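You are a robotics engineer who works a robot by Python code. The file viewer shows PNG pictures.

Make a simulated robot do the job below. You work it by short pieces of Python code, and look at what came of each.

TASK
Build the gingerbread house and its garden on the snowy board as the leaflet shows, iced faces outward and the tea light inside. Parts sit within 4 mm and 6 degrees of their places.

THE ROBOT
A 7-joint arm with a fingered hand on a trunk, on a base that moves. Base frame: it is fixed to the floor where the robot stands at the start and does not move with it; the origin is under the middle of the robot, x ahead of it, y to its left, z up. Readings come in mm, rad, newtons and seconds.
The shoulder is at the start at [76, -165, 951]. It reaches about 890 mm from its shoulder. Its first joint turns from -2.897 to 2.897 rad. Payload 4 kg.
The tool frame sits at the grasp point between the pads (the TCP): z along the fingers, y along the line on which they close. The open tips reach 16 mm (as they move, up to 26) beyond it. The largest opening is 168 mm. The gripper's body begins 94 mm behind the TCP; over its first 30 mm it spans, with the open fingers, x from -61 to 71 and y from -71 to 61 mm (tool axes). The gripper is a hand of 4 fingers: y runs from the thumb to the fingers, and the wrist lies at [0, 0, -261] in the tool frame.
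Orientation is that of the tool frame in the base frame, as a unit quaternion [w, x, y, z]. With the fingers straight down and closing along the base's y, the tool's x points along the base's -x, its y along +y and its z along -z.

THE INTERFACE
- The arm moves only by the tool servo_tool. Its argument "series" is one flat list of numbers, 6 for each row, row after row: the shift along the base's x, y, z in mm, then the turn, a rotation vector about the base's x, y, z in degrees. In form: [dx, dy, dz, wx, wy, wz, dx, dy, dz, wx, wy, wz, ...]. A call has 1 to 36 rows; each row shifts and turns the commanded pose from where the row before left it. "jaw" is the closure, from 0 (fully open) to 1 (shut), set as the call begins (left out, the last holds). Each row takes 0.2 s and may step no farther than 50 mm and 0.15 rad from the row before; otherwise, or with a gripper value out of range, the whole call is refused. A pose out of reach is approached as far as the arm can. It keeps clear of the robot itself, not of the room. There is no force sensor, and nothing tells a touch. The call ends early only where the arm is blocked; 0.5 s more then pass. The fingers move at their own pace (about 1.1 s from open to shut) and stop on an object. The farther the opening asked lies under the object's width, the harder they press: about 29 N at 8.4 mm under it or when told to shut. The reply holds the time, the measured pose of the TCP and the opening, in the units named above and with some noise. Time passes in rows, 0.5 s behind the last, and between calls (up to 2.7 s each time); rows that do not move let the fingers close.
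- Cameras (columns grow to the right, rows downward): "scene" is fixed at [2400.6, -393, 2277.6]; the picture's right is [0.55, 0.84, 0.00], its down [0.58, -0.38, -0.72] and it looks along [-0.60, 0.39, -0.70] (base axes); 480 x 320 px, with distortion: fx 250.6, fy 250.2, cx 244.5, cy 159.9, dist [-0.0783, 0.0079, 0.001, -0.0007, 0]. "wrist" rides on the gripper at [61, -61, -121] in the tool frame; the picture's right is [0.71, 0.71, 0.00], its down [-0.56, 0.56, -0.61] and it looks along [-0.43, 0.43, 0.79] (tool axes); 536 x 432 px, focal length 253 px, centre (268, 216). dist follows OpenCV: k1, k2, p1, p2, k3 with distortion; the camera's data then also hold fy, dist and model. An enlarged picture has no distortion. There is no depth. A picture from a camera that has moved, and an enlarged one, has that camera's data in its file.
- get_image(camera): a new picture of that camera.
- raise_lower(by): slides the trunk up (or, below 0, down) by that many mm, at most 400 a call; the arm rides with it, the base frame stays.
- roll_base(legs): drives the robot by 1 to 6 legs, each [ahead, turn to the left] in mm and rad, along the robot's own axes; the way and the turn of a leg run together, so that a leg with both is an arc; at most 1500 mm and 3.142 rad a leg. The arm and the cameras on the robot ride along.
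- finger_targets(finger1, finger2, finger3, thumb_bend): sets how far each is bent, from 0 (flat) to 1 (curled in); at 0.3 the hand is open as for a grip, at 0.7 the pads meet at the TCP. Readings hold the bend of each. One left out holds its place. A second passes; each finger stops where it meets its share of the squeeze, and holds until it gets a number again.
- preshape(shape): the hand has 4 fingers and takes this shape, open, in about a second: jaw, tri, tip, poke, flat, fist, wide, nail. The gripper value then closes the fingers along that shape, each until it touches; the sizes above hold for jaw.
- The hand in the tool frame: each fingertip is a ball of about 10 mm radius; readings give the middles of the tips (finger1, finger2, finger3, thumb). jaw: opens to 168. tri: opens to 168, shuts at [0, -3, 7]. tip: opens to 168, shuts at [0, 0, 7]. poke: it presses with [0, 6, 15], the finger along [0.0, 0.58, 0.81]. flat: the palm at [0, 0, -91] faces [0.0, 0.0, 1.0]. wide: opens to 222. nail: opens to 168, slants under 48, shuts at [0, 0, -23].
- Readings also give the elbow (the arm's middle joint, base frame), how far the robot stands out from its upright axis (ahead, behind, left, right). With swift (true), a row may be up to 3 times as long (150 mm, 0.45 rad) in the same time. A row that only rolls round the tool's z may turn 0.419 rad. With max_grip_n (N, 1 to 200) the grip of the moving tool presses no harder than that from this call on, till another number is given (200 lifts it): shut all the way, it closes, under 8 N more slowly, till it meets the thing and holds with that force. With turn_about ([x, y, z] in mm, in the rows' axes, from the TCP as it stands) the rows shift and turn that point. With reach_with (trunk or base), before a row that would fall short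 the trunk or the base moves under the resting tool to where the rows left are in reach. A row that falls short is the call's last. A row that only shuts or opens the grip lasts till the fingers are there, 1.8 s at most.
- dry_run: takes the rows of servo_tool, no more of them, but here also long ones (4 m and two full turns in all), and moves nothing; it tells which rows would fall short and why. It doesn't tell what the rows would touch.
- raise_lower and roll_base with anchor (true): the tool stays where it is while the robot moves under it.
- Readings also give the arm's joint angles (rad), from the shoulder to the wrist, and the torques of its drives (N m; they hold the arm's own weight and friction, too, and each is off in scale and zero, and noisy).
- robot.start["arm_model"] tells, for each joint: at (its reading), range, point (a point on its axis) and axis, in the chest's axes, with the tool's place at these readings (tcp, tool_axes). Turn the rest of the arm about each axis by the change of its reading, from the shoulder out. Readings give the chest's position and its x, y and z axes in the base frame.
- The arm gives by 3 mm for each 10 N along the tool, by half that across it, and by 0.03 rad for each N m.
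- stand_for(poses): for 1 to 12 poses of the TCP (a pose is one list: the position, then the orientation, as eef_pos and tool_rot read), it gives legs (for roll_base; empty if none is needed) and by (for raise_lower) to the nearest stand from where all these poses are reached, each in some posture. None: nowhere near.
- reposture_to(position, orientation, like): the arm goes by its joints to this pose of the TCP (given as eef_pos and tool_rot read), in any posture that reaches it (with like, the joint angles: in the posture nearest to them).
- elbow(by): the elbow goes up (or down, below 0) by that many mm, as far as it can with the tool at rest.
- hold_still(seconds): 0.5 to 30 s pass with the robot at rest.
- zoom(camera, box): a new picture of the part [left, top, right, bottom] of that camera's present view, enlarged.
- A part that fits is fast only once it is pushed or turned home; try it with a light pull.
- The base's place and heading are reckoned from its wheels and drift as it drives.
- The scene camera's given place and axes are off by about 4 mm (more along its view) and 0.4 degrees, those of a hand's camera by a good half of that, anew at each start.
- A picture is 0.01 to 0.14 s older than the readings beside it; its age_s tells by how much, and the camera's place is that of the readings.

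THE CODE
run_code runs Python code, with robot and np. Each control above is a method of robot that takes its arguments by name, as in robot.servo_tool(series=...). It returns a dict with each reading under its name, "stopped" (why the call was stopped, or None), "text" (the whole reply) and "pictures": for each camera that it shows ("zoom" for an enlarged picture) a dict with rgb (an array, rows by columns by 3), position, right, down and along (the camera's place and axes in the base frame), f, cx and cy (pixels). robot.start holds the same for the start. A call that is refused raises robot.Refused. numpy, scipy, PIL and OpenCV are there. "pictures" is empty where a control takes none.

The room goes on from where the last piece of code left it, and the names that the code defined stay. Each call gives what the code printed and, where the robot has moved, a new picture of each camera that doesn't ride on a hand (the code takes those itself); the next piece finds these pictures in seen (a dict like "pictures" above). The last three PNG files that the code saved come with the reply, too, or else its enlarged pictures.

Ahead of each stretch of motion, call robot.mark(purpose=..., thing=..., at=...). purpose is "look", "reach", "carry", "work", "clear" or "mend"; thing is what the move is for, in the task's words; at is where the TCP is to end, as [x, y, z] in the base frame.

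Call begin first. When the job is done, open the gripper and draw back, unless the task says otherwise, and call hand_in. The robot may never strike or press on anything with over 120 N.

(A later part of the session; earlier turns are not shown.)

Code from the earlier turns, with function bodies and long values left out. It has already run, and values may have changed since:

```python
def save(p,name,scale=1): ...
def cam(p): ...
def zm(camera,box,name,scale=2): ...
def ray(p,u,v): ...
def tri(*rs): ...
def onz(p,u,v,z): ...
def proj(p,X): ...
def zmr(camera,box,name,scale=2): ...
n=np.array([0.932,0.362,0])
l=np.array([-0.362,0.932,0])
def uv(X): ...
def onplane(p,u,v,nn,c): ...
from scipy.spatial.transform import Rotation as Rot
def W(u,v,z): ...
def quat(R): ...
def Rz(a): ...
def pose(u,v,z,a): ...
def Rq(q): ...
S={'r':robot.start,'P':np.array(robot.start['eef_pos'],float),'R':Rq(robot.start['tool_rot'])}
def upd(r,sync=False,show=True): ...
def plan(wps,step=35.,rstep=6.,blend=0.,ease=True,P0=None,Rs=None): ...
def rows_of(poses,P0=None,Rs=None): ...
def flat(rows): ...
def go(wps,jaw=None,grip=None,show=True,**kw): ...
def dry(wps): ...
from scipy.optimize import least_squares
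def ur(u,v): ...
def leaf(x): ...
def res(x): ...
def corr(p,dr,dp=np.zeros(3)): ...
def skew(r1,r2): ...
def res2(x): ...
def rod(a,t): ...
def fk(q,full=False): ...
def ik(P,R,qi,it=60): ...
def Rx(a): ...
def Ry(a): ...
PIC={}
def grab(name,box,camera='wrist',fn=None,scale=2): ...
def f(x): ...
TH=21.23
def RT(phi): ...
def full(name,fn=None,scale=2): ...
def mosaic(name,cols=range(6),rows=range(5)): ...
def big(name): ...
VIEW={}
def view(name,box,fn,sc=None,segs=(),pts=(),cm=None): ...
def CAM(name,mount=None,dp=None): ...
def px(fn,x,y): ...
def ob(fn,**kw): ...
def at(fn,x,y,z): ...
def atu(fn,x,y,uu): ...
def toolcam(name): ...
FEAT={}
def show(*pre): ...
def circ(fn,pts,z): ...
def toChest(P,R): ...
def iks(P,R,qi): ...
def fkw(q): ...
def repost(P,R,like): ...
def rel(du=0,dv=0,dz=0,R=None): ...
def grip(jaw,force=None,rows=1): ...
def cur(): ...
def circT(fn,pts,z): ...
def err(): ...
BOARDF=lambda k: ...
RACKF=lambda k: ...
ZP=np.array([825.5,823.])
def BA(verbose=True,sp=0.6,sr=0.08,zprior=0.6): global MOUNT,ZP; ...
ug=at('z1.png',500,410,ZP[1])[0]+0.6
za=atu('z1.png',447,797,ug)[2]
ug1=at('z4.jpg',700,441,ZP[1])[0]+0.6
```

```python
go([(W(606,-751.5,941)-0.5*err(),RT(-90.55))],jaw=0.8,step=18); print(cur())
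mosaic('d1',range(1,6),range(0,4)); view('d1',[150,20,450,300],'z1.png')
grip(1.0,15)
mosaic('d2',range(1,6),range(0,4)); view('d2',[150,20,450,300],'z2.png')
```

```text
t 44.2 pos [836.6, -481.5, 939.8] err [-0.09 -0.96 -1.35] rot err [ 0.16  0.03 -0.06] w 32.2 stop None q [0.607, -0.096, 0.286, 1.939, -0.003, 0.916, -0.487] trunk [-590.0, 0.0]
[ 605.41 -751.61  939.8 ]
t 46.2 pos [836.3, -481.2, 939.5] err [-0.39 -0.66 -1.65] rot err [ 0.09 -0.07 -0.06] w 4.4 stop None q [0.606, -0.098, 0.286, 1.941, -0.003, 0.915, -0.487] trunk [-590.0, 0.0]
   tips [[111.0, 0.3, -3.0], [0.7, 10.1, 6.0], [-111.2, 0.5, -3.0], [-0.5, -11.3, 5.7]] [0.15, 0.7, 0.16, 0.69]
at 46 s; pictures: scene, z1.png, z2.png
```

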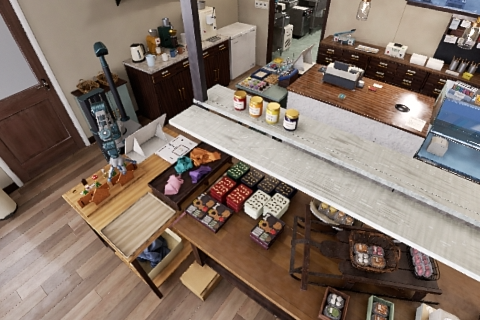

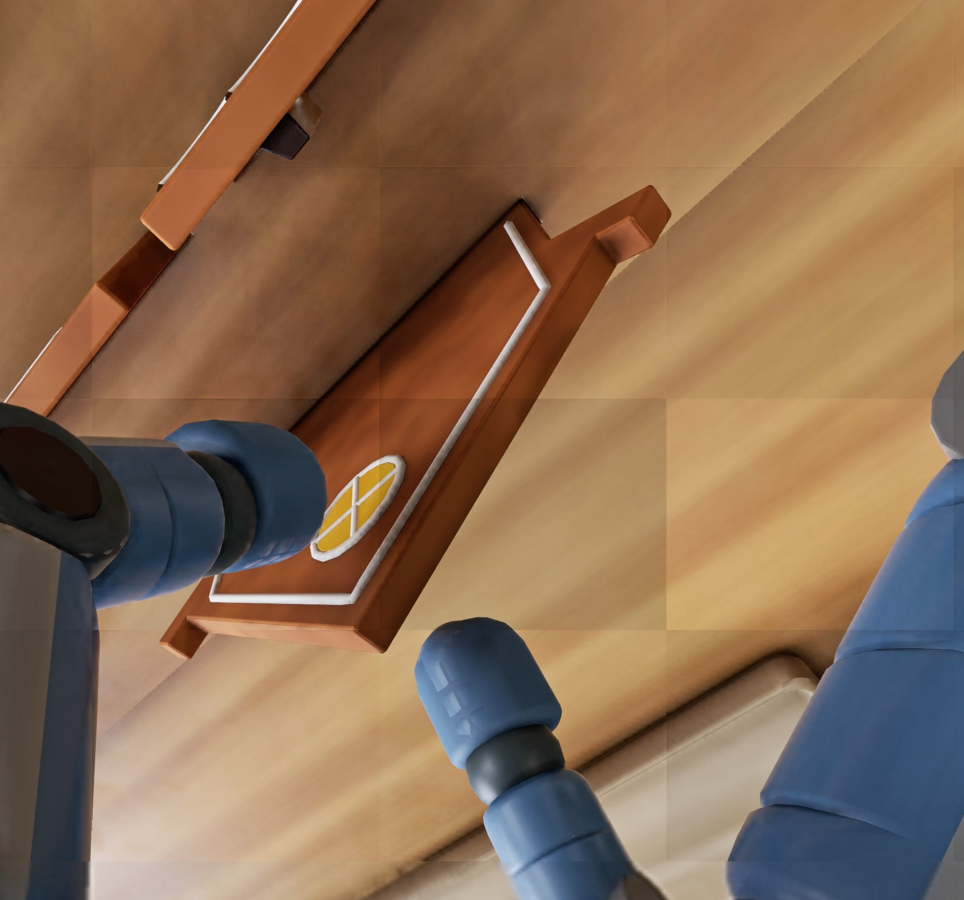

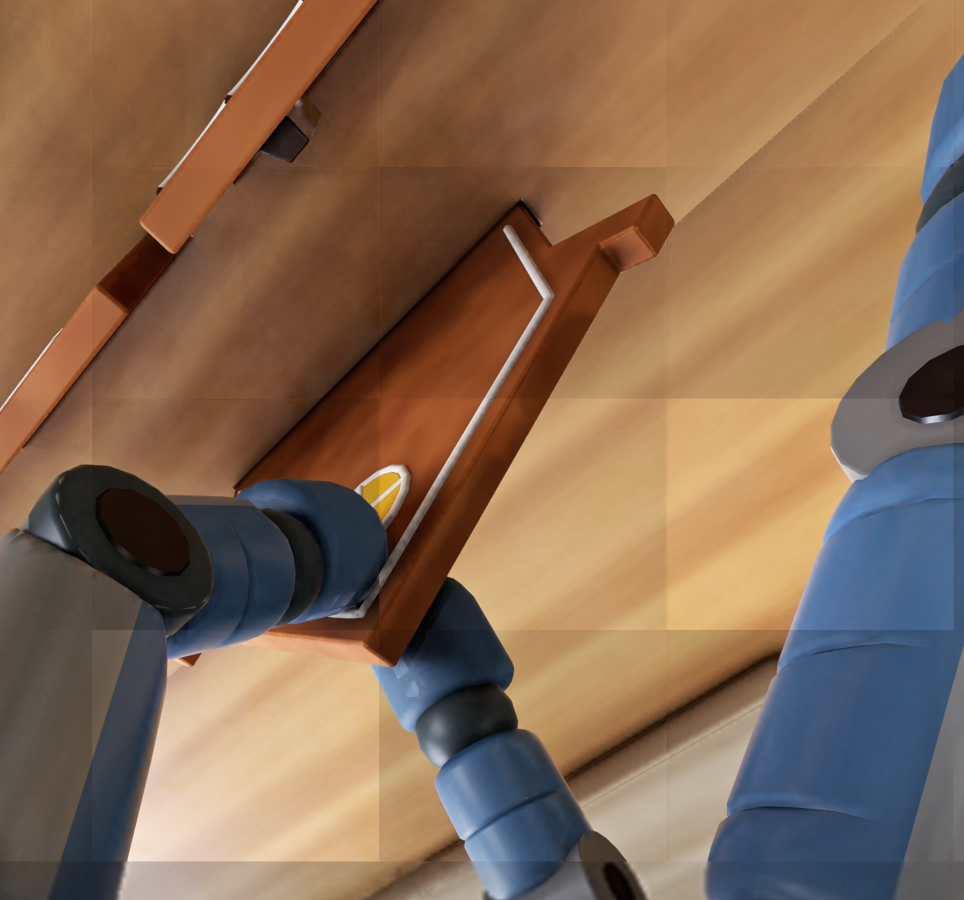

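```python
X,e=tri(ray(CAM('a1'),583/2,752/2),ray(CAM('c3'),553/2,638/2)); print('tray corner',uv(X),e)
def slot(*ks):
    Q=np.array([uv(FEAT[k]) for k in ks]); return Q.mean(0)
BGc=slot('BGil','BGir','BGol','BGor'); FGc=slot('FGil','FGir','FGol','FGor'); print(BGc,FGc)
d_=uv(FEAT['BGil'])+uv(FEAT['BGol'])+uv(FEAT['FGil'])+uv(FEAT['FGol'])-uv(FEAT['BGir'])-uv(FEAT['BGor'])-uv(FEAT['FGir'])-uv(FEAT['FGor']); YB=-np.degrees(np.arctan2(d_[0],d_[1])); print('board yaw',YB)
wp=[(W(606,-751.5,965),RT(-90.55),10),(W(625,-735,1000),RT(-88)),(W(675,-620,1005),RT(-50)),(W(700,-450,1005),RT(20)),(W(BGc[0],BGc[1]-10,1000),RT(88)),(W(BGc[0],BGc[1],972),RT(90+YB),15)]
dry(wp)
def sim(wp,**kw):
    q=np.array(S['r']['joint angles'])
    for i,(p,R) in enumerate(plan(wp,**kw)):
        q,e=iks(p,R,q)
        if i%4==0 or e>0.5: print(i,uv(p),q,round(e,1))
```

```text
tray corner [ 785.43 -153.31  932.17] [0.5121745660465921, 0.5121745660464092]
[ 732.09 -253.44  825.49] [ 631.74 -252.38  825.49]
board yaw -0.6120473333232339
every row is in reach
fingertips at the last pose, as now bent (base frame): [[813.0, -76.0, 975.0], [764.0, 25.0, 966.0], [735.0, 133.0, 975.0], [784.0, 33.0, 966.0]]
at 46 s; pictures: scene
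```

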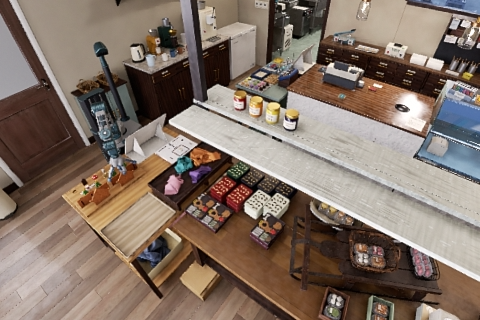

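```python
robot.mark(purpose='carry',thing='back gable',at=[float(x) for x in W(BGc[0],BGc[1],943)])
go(wp,step=40,rstep=8.3,blend=0.5); print(cur(),S['r']['fingertips'])
mosaic('e0'); view('e0',[0,0,536,432],'z1.png',2)
```

```text
t 52.3 pos [773.6, 28.5, 971.9] err [-0.46 -0.31 -0.1 ] rot err [-0.09  0.07 -0.25] w 4.4 stop None q [0.096, -0.628, 0.705, 1.164, 0.007, 1.274, -2.588] trunk [-590.0, 0.0]
[ 731.31 -253.48  971.9 ] [[98.6, 0.0, 5.1], [0.7, 10.1, 6.0], [-97.7, 0.8, 4.7], [-0.5, -11.3, 5.7]]
at 52 s; pictures: scene, z1.png
```

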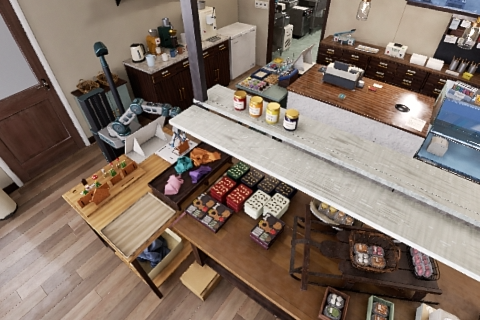

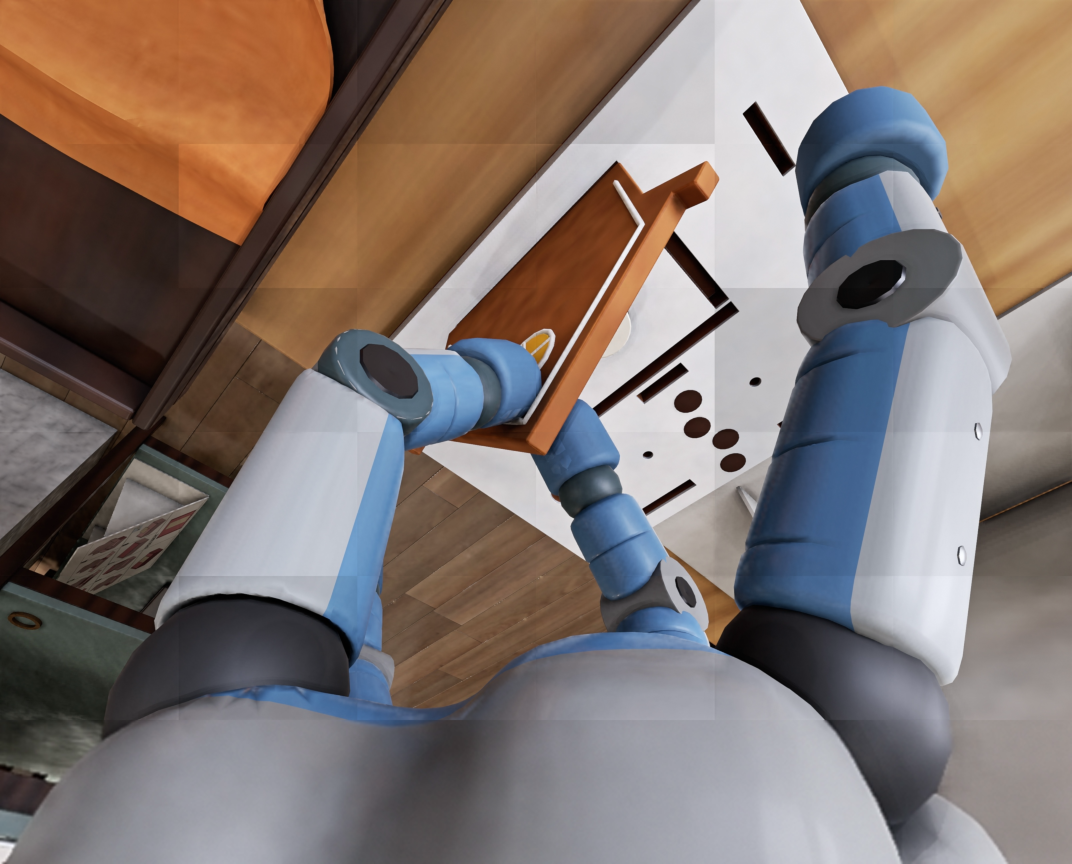

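```python
view('e0',[215,65,375,235],'z1.png',6)
view('e0',[290,35,410,270],'z2.png',4)
```

```text
at 52 s; pictures: z1.png, z2.png
```

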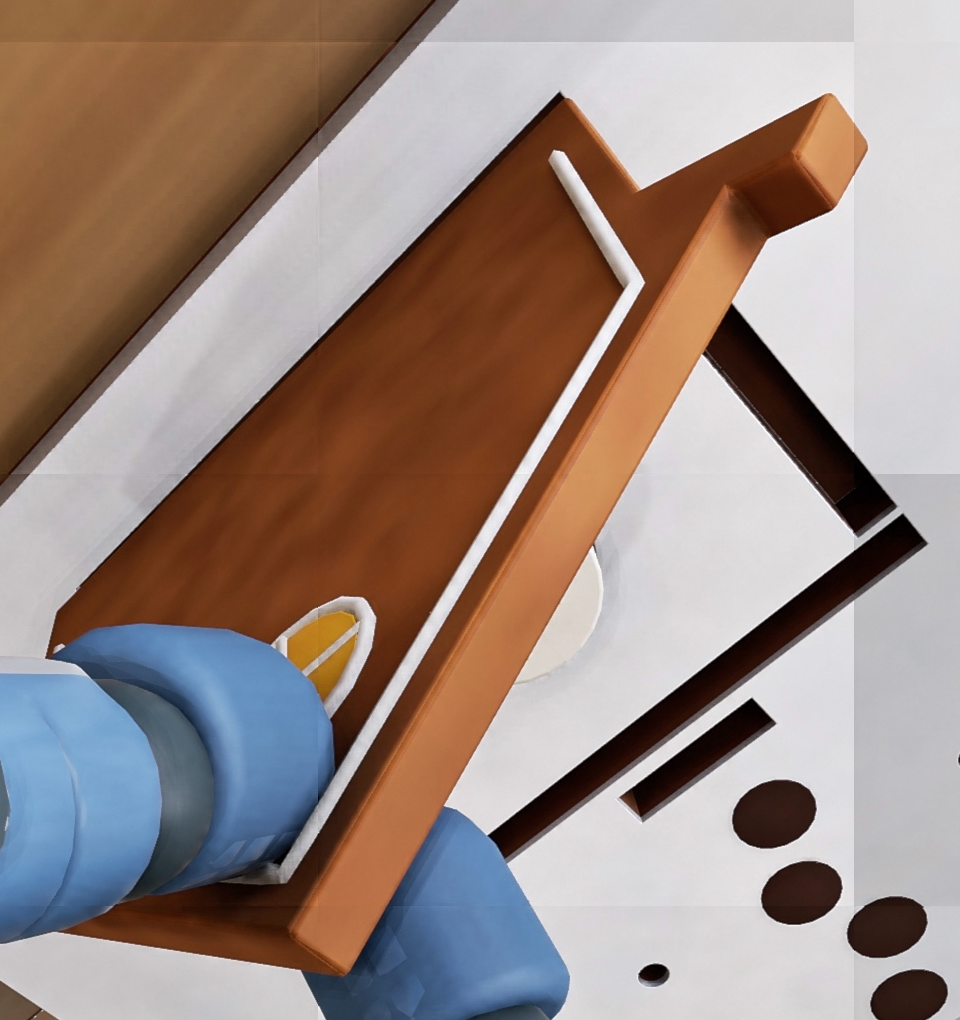

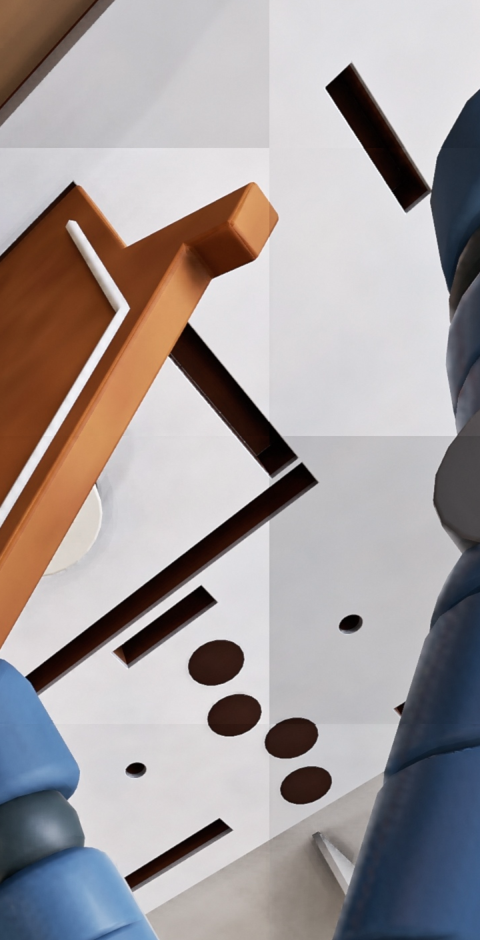

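```python
ob('z1.png',BGor=(560,91),RWof=(897,508),RWif=(858,538),FGir=(903,513),FGor=(929,544),Dir=(752,697),Dor=(777,723),Dil=(616,798),Dol=(642,822),st1=(774,814),st2=(802,893),st3=(887,927),st4=(909,996),loL=(653,975))
ob('z2.png',TRob=(351,62),TRib=(325,89),TRif=(407,213),loR=(350,623),FLir=(219,818),FLor=(233,831))
BA(2)
TB=np.array([n,l,[0,0,1.]]).T  # table->base
TBn=Rz(TH)
def pnp(fn,pts,P0,R0_,sigp=(3,3,3),sigr=(3,3,3),extra=None,lines=()):
    """pts: list of (local xyz,(x,y)); lines: (localA,localB,(x,y)); pose in table frame"""
    nme=VIEW[fn][0]; c=CAM(nme)
    def pose(x): return np.array(P0)+x[:3],Rot.from_rotvec(x[3:6],degrees=True).as_matrix()@R0_
    def f(x):
        P,R=pose(x); out=[]
        for X,q in pts: out+=list((proj(c,TB@(P+R@np.array(X,float)))-px(fn,*q)[1:])/0.25)
        for A_,B_,q in lines:
            a=proj(c,TB@(P+R@np.array(A_,float)));b=proj(c,TB@(P+R@np.array(B_,float))); t=(b-a)/np.linalg.norm(b-a); w_=np.array(px(fn,*q)[1:])-a
            out.append((t[0]*w_[1]-t[1]*w_[0])/0.15)
        out+=list(x[:3]/np.array(sigp))+list(x[3:6]/np.array(sigr))
        if extra: out+=list(extra(P,R))
        return np.array(out)
    s=least_squares(f,np.zeros(6),loss='soft_l1',f_scale=2); P,R=pose(s.x)
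    print('pose',P,'rot',s.x[3:6],'res',f(s.x)[:2*len(pts)+len(lines)]*0.25); return P,R
# gable local frame: x thickness (iced face at -4), y width, z up from the bottom edge
def gab(H): 
    z=lambda zz: zz-952.2+H
    return dict(b1=(-4,60,0),b2=(-4,-60,0),eave=(-4,60,z(865.4)),hout=(-4,80.2,z(886.3)),htop=(-4,73.8,z(892.6)),hin=(-4,67.5,z(885.9)),apex=(-4,0,H),apexb=(4,0,H),houtb=(4,80.2,z(886.3)),htopb=(4,73.8,z(892.6)))
for H in (140,142,144,146):
    g=gab(H)
    P,R=pnp('z1.png',[(g['b1'],(567,98)),(g['b2'],(57,610)),(g['eave'],(639,191)),(g['hout'],(829,93)),(g['htop'],(795,152)),(g['hin'],(725,185)),(g['apex'],(290,931)),(g['apexb'],(346,975)),(g['houtb'],(869,147)),(g['htopb'],(833,207))],
        (732,-253.4,984.5-H),Rz(180+YB),sigp=(3,3,1))
    print(H,'apex',P+R@[0,0,H])
print(slot('BGil','BGir','BGol','BGor'),cur())
```

```text
mount [ 0.36 -1.42 -4.27  0.19  0.04 -0.07] sd [0.82 0.69 1.06 0.08 0.09 0.11] z board, rack [825.52 820.14] rms px 0.097
  d0 [ 0.14 -0.04 -0.53  0.09  0.   -0.08]
  e0 [ 0.12  0.15  0.58  0.02  0.05 -0.05]
pose [ 735.2  -255.48  845.07] rot [-0.29 -1.59  0.01] res [ 0.53 -0.69 -0.13  1.36 -0.59 -0.49 -0.18 -0.37 -0.56  0.29  0.14 -0.13 -0.29 -0.23  0.47 -0.07  0.19  0.53  0.38  0.92]
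140 apex [ 731.33 -254.76  985.01]
pose [ 735.11 -255.28  843.39] rot [-0.13 -1.44 -0.02] res [ 0.16 -0.8  -0.01  0.87 -0.58 -0.35 -0.14 -0.36 -0.51  0.26  0.17 -0.11 -0.35 -0.28  0.44 -0.06  0.23  0.56  0.43  0.91]
142 apex [ 731.55 -254.95  985.35]
pose [ 734.93 -255.05  841.79] rot [ 0.05 -1.23 -0.04] res [-0.16 -0.8   0.16  0.51 -0.55 -0.19 -0.09 -0.37 -0.44  0.21  0.23 -0.1  -0.45 -0.34  0.38 -0.05  0.3   0.57  0.51  0.88]
144 apex [ 731.82 -255.17  985.76]
pose [ 734.69 -254.75  840.27] rot [ 0.27 -1.   -0.02] res [-0.51 -0.7   0.33  0.29 -0.55 -0.   -0.06 -0.42 -0.4   0.12  0.26 -0.1  -0.53 -0.38  0.35 -0.03  0.35  0.55  0.58  0.82]
146 apex [ 732.13 -255.44  986.24]
[ 731.67 -253.98  825.52] [ 731.31 -253.48  971.9 ]
at 52 s; pictures: none, as the robot has not moved
```

```python
def handfor(Pm,Rm,Pd,Rd):
    """commanded hand pose that takes the part from (Pm,Rm) to (Pd,Rd), table frame"""
    D=TBn@(Rd@Rm.T)@TBn.T
    return TB@np.array(Pd,float)+D@(S['P']-TB@np.array(Pm,float)), D@S['R']
BGc=slot('BGil','BGir','BGol','BGor'); FGc=slot('FGil','FGir','FGol','FGor')
g=gab(144)
P,R=pnp('z1.png',[(g['b1'],(567,98)),(g['b2'],(57,610)),(g['eave'],(639,191)),(g['hout'],(829,93)),(g['htop'],(795,152)),(g['hin'],(725,185)),(g['apex'],(290,931)),(g['apexb'],(346,975)),(g['houtb'],(869,147)),(g['htopb'],(833,207))],(732,-253.4,840.5),Rz(180+YB),sigp=(3,3,1))
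Pn,Rn=handfor(P,R,[BGc[0],BGc[1],829.5],Rz(180+YB)); print(uv(Pn-S['P']))
go([(Pn,Rn)],step=8); print(cur(),S['r']['fingertips'])
mosaic('e1',range(1,6),range(0,4)); view('e1',[215,65,375,235],'z1.png',6); view('e1',[290,35,410,270],'z2.png',4)
```

```text
pose [ 734.93 -255.05  841.79] rot [ 0.05 -1.23 -0.04] res [-0.16 -0.8   0.16  0.51 -0.55 -0.19 -0.09 -0.37 -0.44  0.21  0.23 -0.1  -0.45 -0.34  0.38 -0.05  0.3   0.57  0.51  0.88]
[ -0.45   1.18 -12.26]
t 53.6 pos [774.6, 29.6, 959.6] err [ 1.39 -0.15 -0.14] rot err [0.01 0.18 0.03] w 4.4 stop None q [0.087, -0.604, 0.738, 1.148, -0.047, 1.276, -2.562] trunk [-590.0, 0.0]
[ 732.64 -252.82  959.6 ] [[98.6, 0.0, 5.1], [0.7, 10.1, 6.0], [-97.7, 0.8, 4.7], [-0.5, -11.3, 5.7]]
at 54 s; pictures: scene, z1.png, z2.png
```

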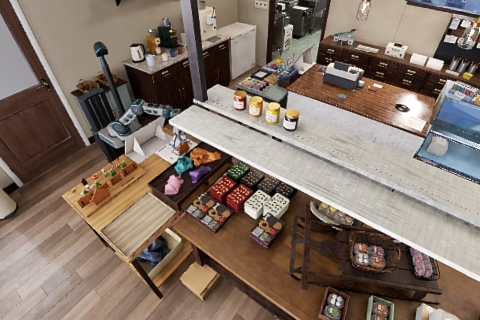

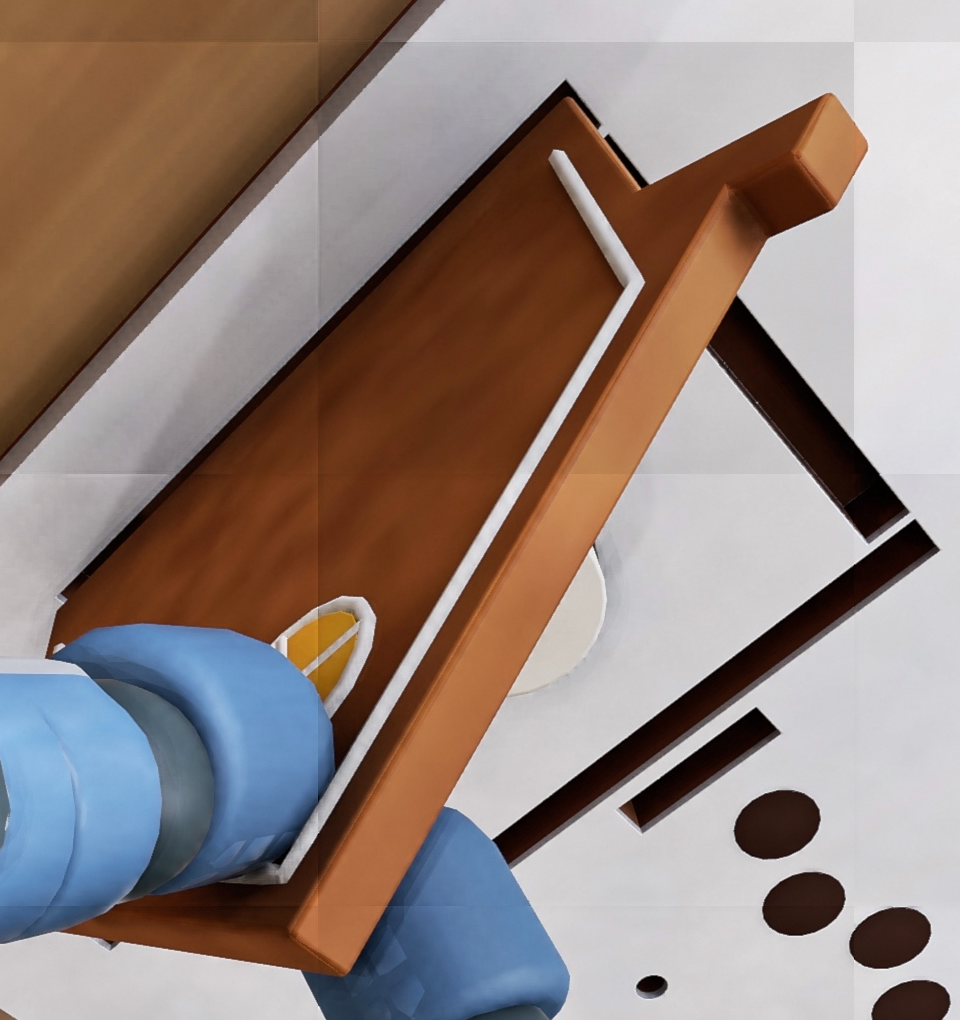

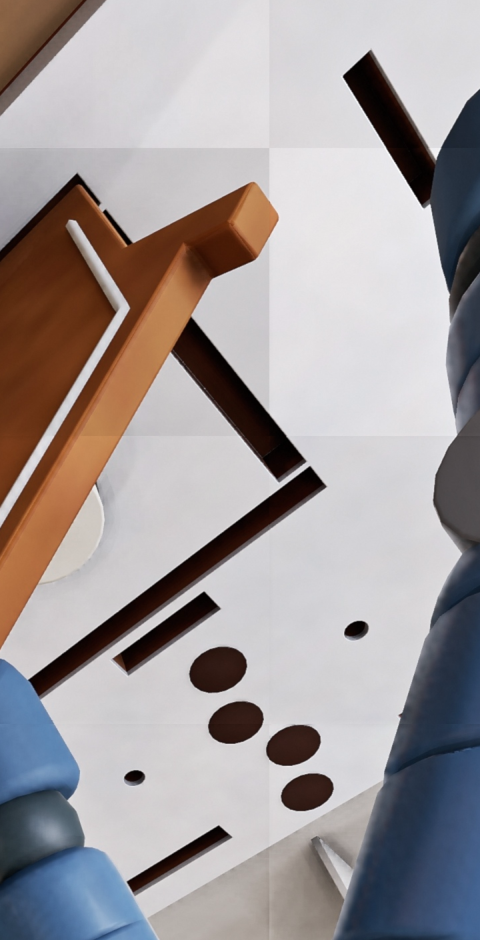

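```python
ob('z1.png',BGor=(566,79),BGol=(54,596),BGir=(602,125),RWob=(609,133),RWof=(910,512),RWif=(868,545),FGir=(915,518),FGor=(942,550),Dir=(756,706),Dor=(782,733),Dil=(616,810),Dol=(642,834),st1=(777,824),st2=(804,903),st3=(890,938),loL=(651,987))
ob('z2.png',TRob=(371,49),TRib=(342,76),TRif=(424,209),loR=(356,630),FLir=(219,825),FLor=(233,838))
BA(2)
print('slot',at('z1.png',566,79,ZP[0]),at('z1.png',54,596,ZP[0]),at('z1.png',602,125,ZP[0]))
for z in (828,829.5,831): print(z,at('z1.png',567,97,z),at('z1.png',57,610,z))
view('e1',[295,70,325,95],'z1.png',30); view('e1',[215,150,245,175],'z2.png',30)
```

```text
mount [ 0.46 -1.71 -4.44  0.14  0.04 -0.07] sd [0.73 0.62 1.03 0.07 0.09 0.1 ] z board, rack [825.54 820.17] rms px 0.097
  e0 [-0.05  0.12  0.48  0.01  0.04 -0.05]
  e1 [ 0.28  0.03 -0.01 -0.01  0.02 -0.04]
slot [ 735.15 -314.44  825.54] [ 736.84 -193.47  825.54] [ 726.33 -314.28  825.54]
828 [ 733.77 -313.03  828.  ] [ 735.25 -192.81  828.  ]
829.5 [ 734.15 -313.06  829.5 ] [ 735.61 -193.56  829.5 ]
831 [ 734.53 -313.09  831.  ] [ 735.98 -194.3   831.  ]
at 54 s; pictures: z1.png, z2.png
```

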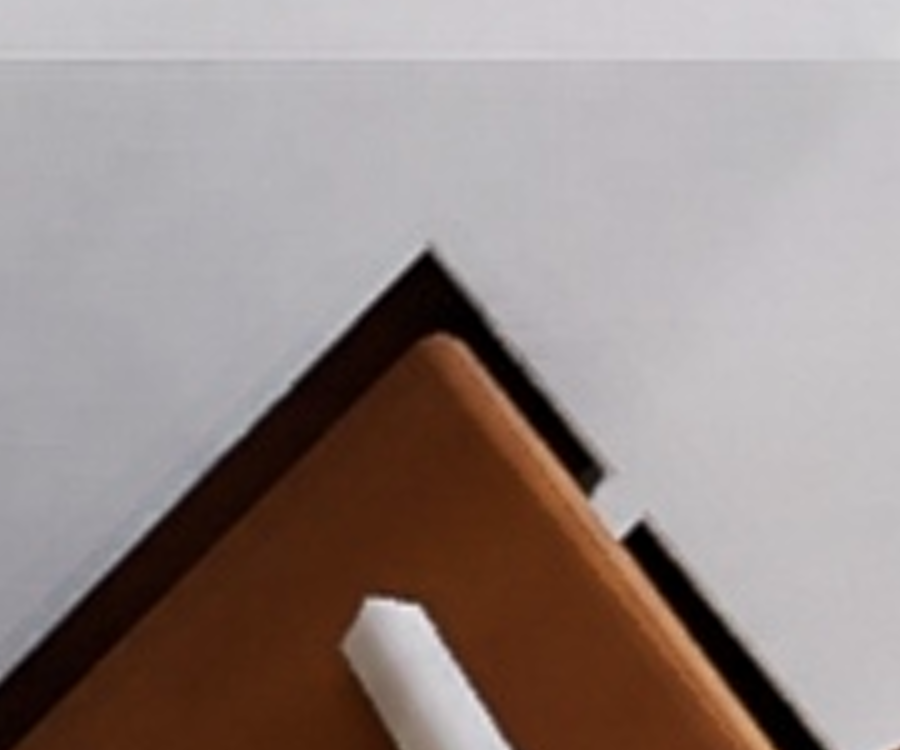

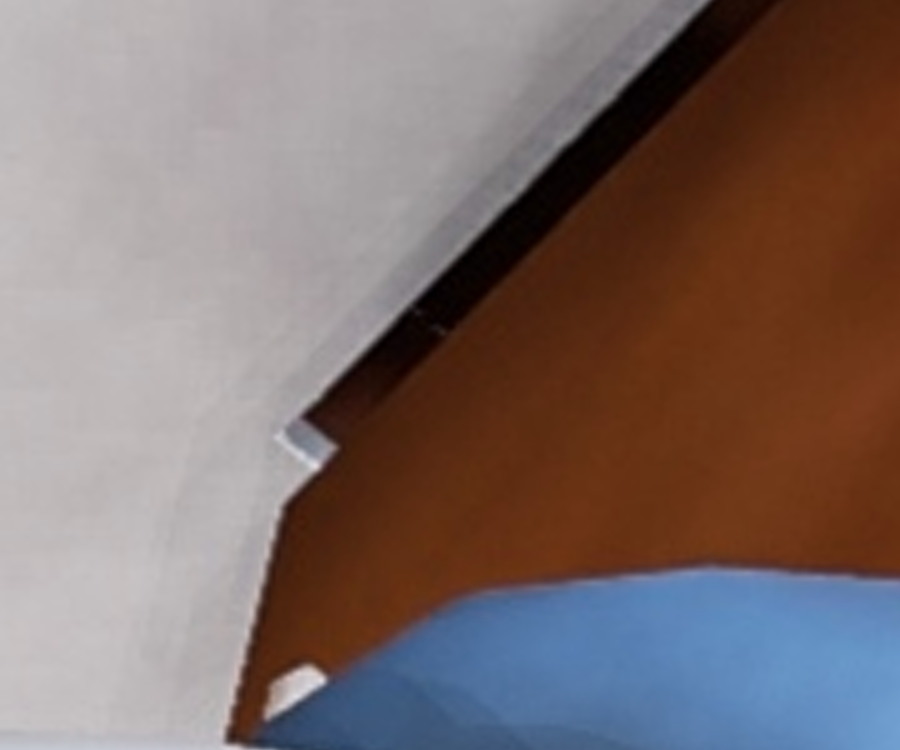

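```python
go([rel(0.5,-0.55,-2),rel(0.5,-0.55,-7.5)],step=3,ease=False); print(cur(),S['r']['fingertips'],S['r']['joint torques'])
mosaic('e2',range(2,5),range(0,4)); view('e2',[215,65,375,235],'z1.png',6)
```

```text
t 54.7 pos [773.2, 29.0, 953.1] err [-0.67 -0.42  0.86] rot err [0.01 0.18 0.03] w 4.2 stop None q [0.091, -0.607, 0.749, 1.155, -0.044, 1.257, -2.564] trunk [-590.0, 0.0]
[ 731.12 -252.87  953.1 ] [[98.6, 0.0, 5.1], [0.7, 10.1, 6.0], [-97.7, 0.8, 4.7], [-0.5, -11.3, 5.7]] [-0.3, 0.01, -17.48, -6.28, -0.04, 0.03, 0.07]
at 55 s; pictures: scene, z1.png
```

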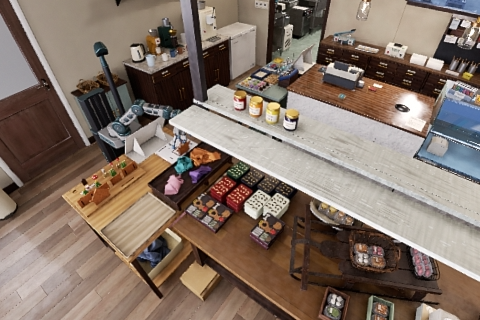

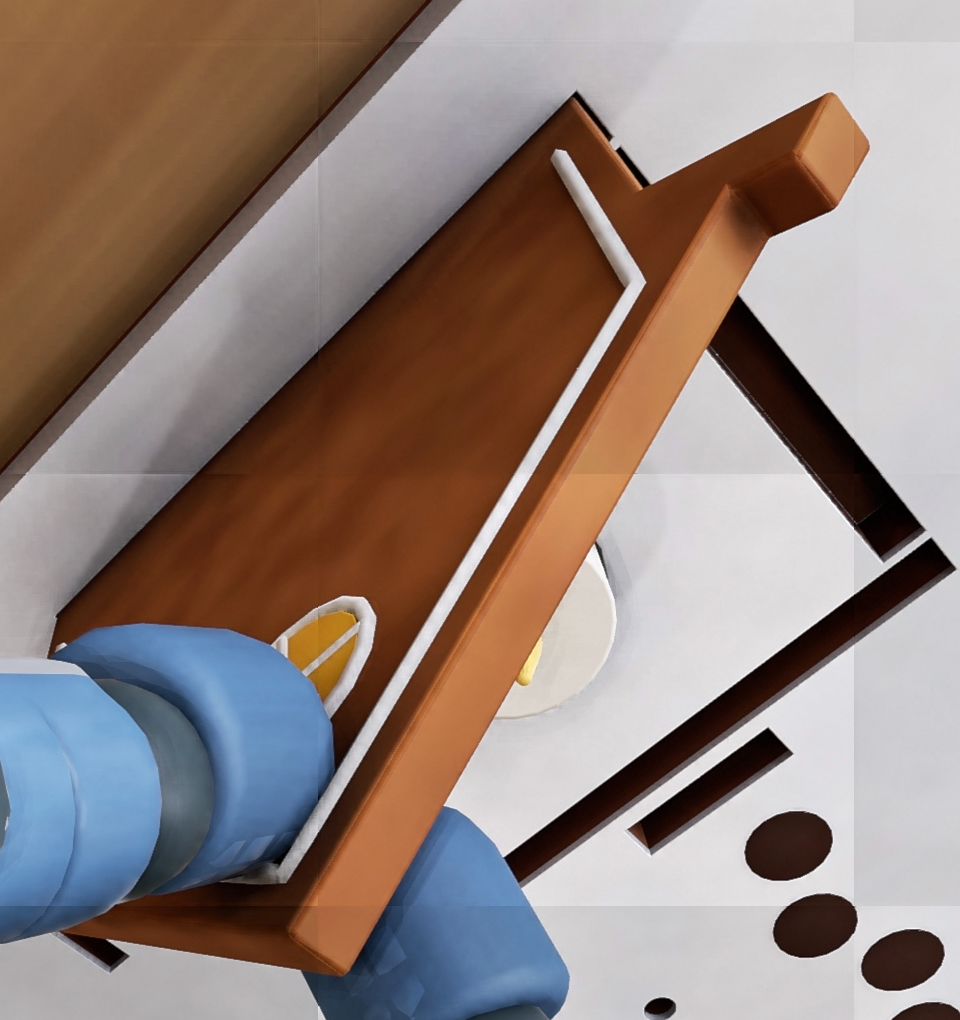

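```python
go([rel(0,0,-11.5)],step=4); print(cur(),S['r']['fingertips'],S['r']['joint torques'])
mosaic('e3',range(2,5),range(0,4)); view('e3',[215,65,375,235],'z1.png',6)
```

```text
t 56.2 pos [772.8, 30.4, 940.5] err [-1.07  0.98 -0.24] rot err [0.01 0.18 0.03] w 3.8 stop None q [0.096, -0.616, 0.763, 1.175, -0.04, 1.225, -2.564] trunk [-590.0, 0.0]
[ 731.25 -251.42  940.5 ] [[98.6, 0.0, 5.1], [0.7, 10.1, 6.0], [-97.7, 0.8, 4.7], [-0.5, -11.3, 5.7]] [-0.76, 0.37, -17.38, -6.64, -0.05, 0.02, 0.04]
at 56 s; pictures: scene, z1.png
```

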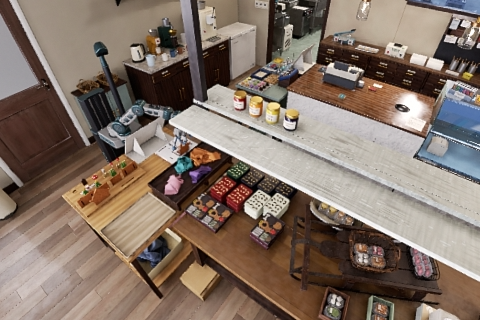

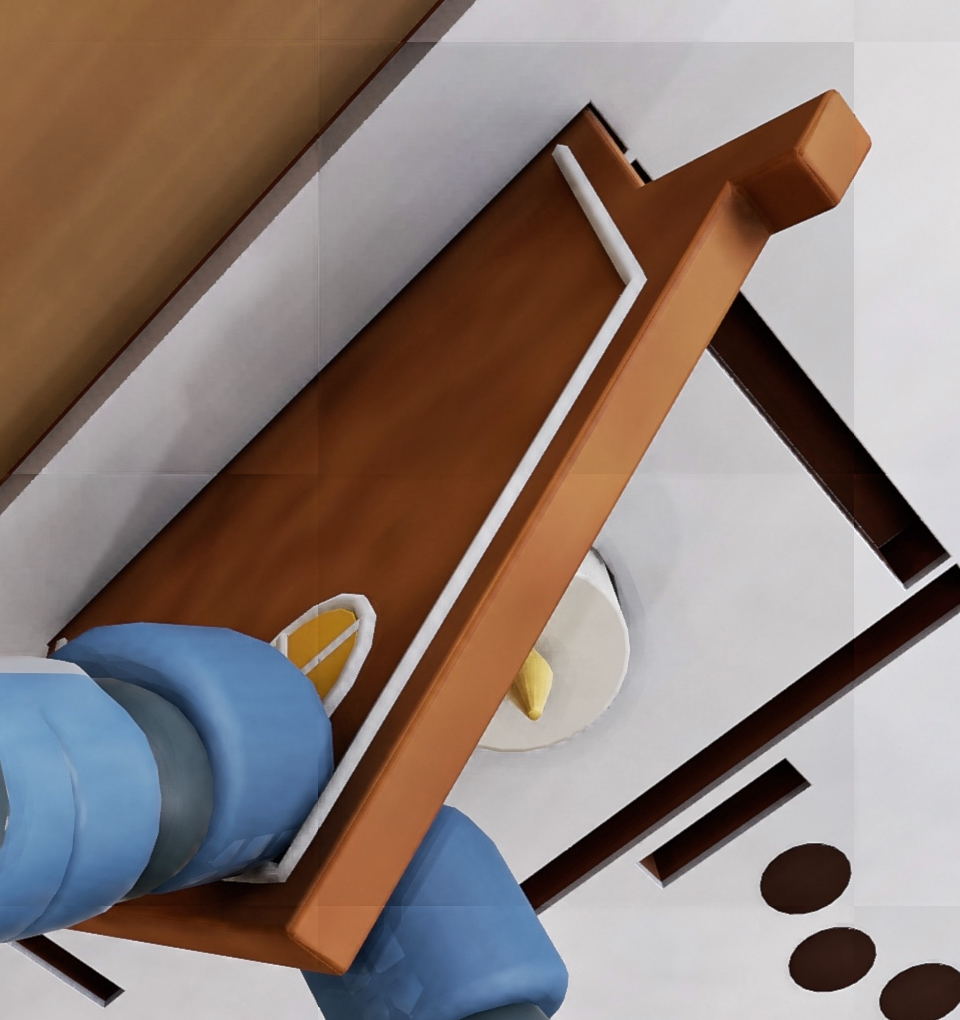

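```python
robot.mark(purpose='clear',thing='back gable',at=[float(x) for x in W(728,-260,1000)])
grip(0.83)
mosaic('e4',range(2,5),range(0,4)); view('e4',[215,65,375,235],'z1.png',6)
view('b0',[160,160,340,305],'z4.jpg',6)
ug1=at('z4.jpg',700,441,ZP[1])[0]+0.5; G1=atu('z4.jpg',620,808,ug1); print('gable 1 apex',G1)
d1=PIC['d1']; view('d1',[150,20,450,300],'z5.jpg'); print('gable2 apex before grip',at('z5.jpg',356,627,952),at('z5.jpg',385,654,952),uv(d1['eef']))
view('d2',[150,20,450,300],'z5.jpg'); print('after grip',at('z5.jpg',363,638,952),at('z5.jpg',393,666,952),uv(PIC['d2']['eef']))
```

```text
t 57.7 pos [772.9, 30.4, 940.8] err [-0.97  0.98  0.06] rot err [0.01 0.18 0.03] w 30.0 stop None q [0.094, -0.616, 0.763, 1.173, -0.04, 1.225, -2.564] trunk [-590.0, 0.0]
   tips [[123.5, 0.0, -11.7], [0.1, 24.3, 7.1], [-123.0, 0.8, -12.2], [0.9, -24.2, 5.9]] [0.05, 0.63, 0.06, 0.62]
gable 1 apex [ 599.27 -970.17  952.65]
gable2 apex before grip [ 599.88 -750.62  952.  ] [ 607.71 -751.38  952.  ] [ 605.41 -751.61  939.8 ]
after grip [ 602.14 -750.97  952.  ] [ 610.41 -751.8   952.  ] [ 605.24 -751.22  939.5 ]
at 58 s; pictures: scene, z1.png
```

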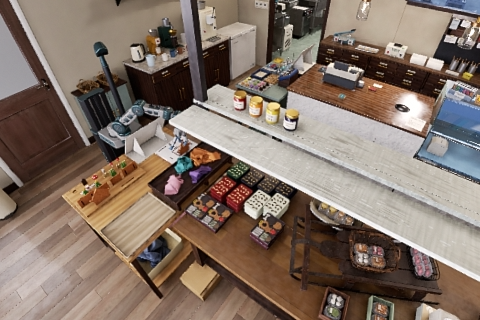

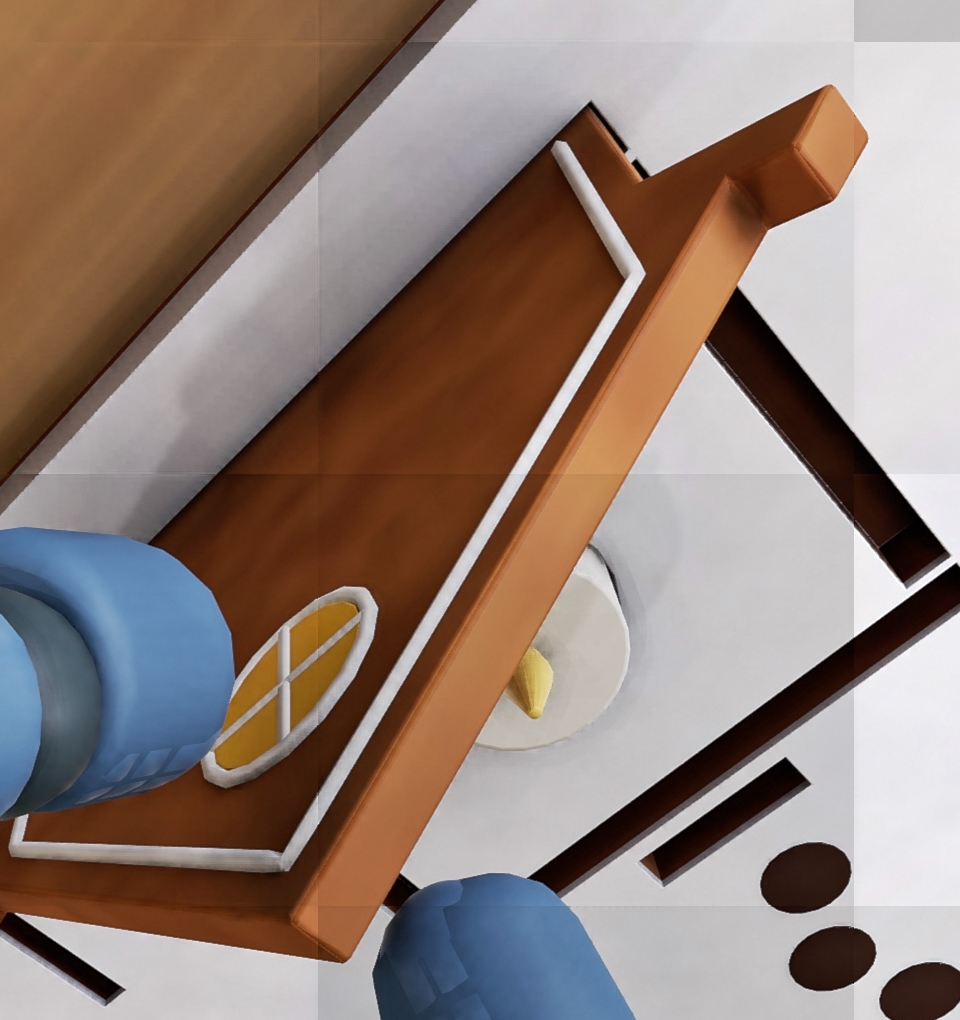

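```python
P_=cur()
wp=[(W(P_[0],P_[1],985),S['R'],20),(W(700,-400,1010),RT(45)),(W(650,-700,1010),RT(-35)),(W(603,-955,995),RT(-88)),(W(602.3,-970.3,975),RT(-90.55),20),(W(602.3,-970.3,941),RT(-90.55),15)]
dry(wp)
robot.mark(purpose='reach',thing='front gable',at=[float(x) for x in W(602.3,-970.3,941)])
go(wp,step=45,rstep=8.3,blend=0.3,jaw=0.8); print(cur())
mosaic('f0',range(0,6),range(0,4)); view('f0',[150,20,450,300],'z1.png'); view('f0',[0,0,536,432],'z2.png',2)
```

```text
every row is in reach
fingertips at the last pose, as now bent (base frame): [[869.0, -570.0, 954.0], [935.0, -678.0, 934.0], [956.0, -802.0, 953.0], [890.0, -695.0, 935.0]]
t 64.0 pos [913.0, -687.5, 942.1] err [ 0.41 -1.21  1.1 ] rot err [ 0.09 -0.07 -0.06] w 33.9 stop None q [0.813, 0.03, 0.785, 1.131, -0.007, 1.225, -0.815] trunk [-590.0, 0.0]
[ 602.04 -971.26  942.1 ]
at 64 s; pictures: scene, z1.png, z2.png
```

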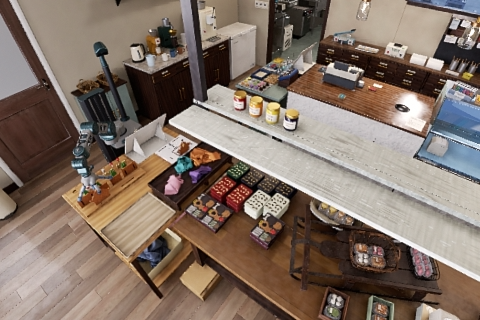

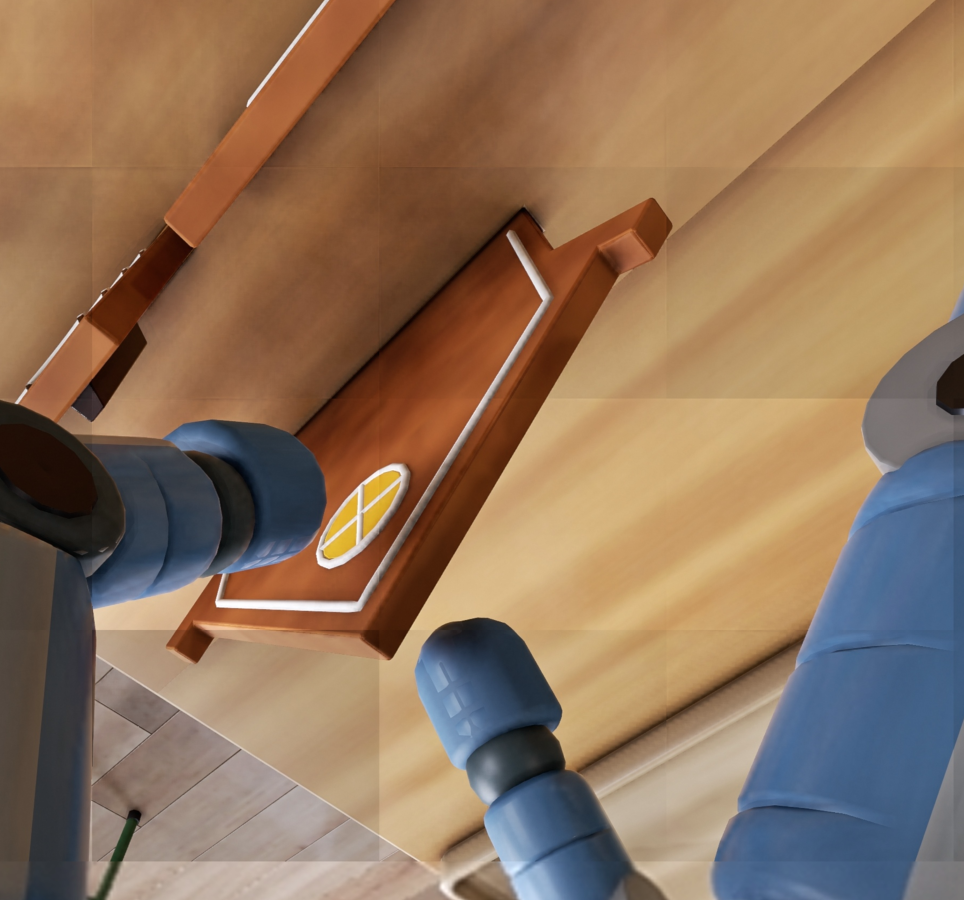

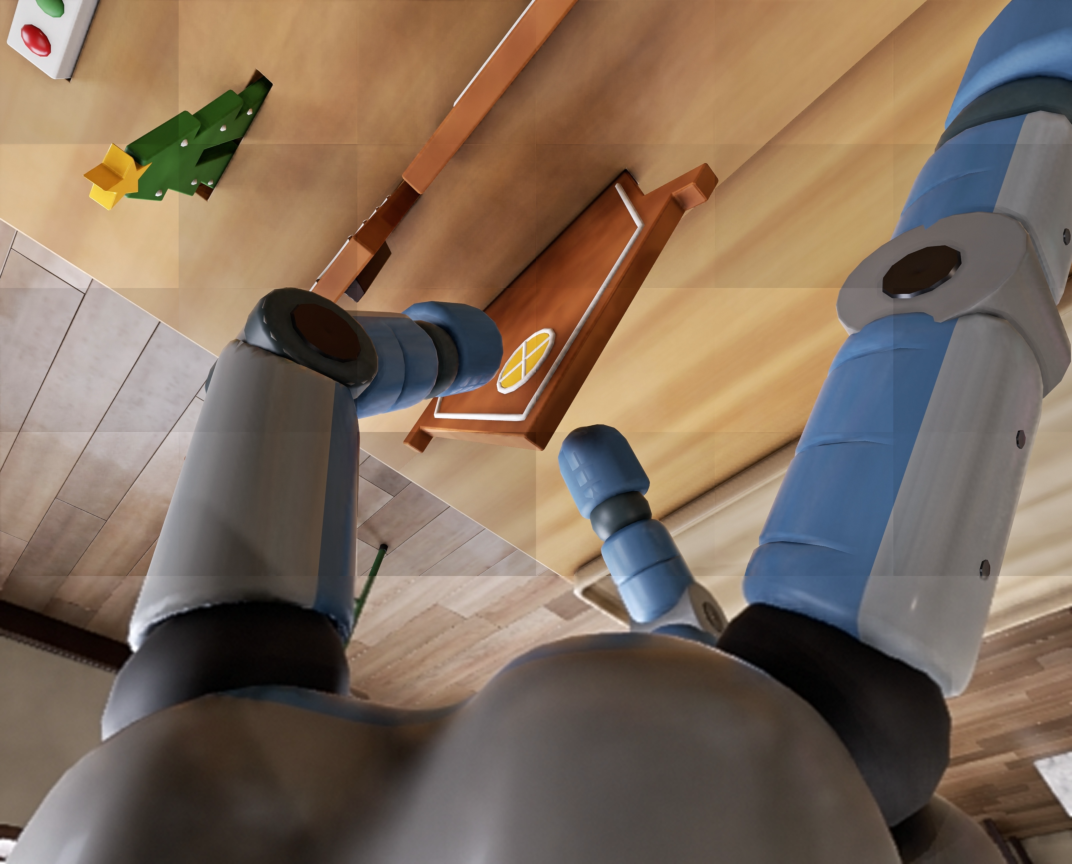

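```python
view('f0',[0,0,150,120],'z3.jpg',6)
grip(1.0,15)
P_=cur()
robot.mark(purpose='carry',thing='front gable',at=[float(x) for x in W(FGc[0],FGc[1],943)])
wp=[(S['P']+[0,0,24],S['R'],10),(W(612,-950,992),RT(-90.55),25),(W(628,-600,992),RT(-90.55)),(W(FGc[0]-1,FGc[1]-15,988),RT(-90+YB)),(W(FGc[0]-1,FGc[1],968),RT(-90+YB),12)]
dry(wp)
go(wp,step=45,rstep=8.3,blend=0.5); print(cur(),S['r']['fingertips'])
mosaic('f1'); view('f1',[215,65,375,235],'z1.png',6); view('f1',[0,0,536,432],'z2.png',2)
```

```text
t 65.8 pos [912.9, -687.6, 941.8] err [ 0.31 -1.31  0.8 ] rot err [ 0.09 -0.07 -0.06] w 5.6 stop None q [0.813, 0.03, 0.785, 1.133, -0.007, 1.223, -0.815] trunk [-590.0, 0.0]
   tips [[118.7, -0.7, -8.5], [-0.1, 9.0, 5.9], [-118.7, -0.9, -7.7], [0.1, -11.4, 5.7]] [0.09, 0.7, 0.1, 0.68]
every row is in reach
fingertips at the last pose, as now bent (base frame): [[638.0, 104.0, 977.0], [688.0, -5.0, 963.0], [721.0, -119.0, 977.0], [668.0, -12.0, 963.0]]
t 70.9 pos [678.7, -6.6, 968.1] err [-0.52  0.86  0.1 ] rot err [ 0.  0. -0.] w 5.3 stop None q [-0.264, -0.264, 0.279, 1.843, -0.002, 1.019, 0.552] trunk [-590.0, 0.0]
[ 630.16 -251.84  968.1 ] [[98.1, 0.4, 5.0], [-0.1, 9.0, 5.9], [-96.7, 0.6, 4.1], [0.1, -11.4, 5.7]]
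at 71 s; pictures: scene, z1.png, z2.png
```

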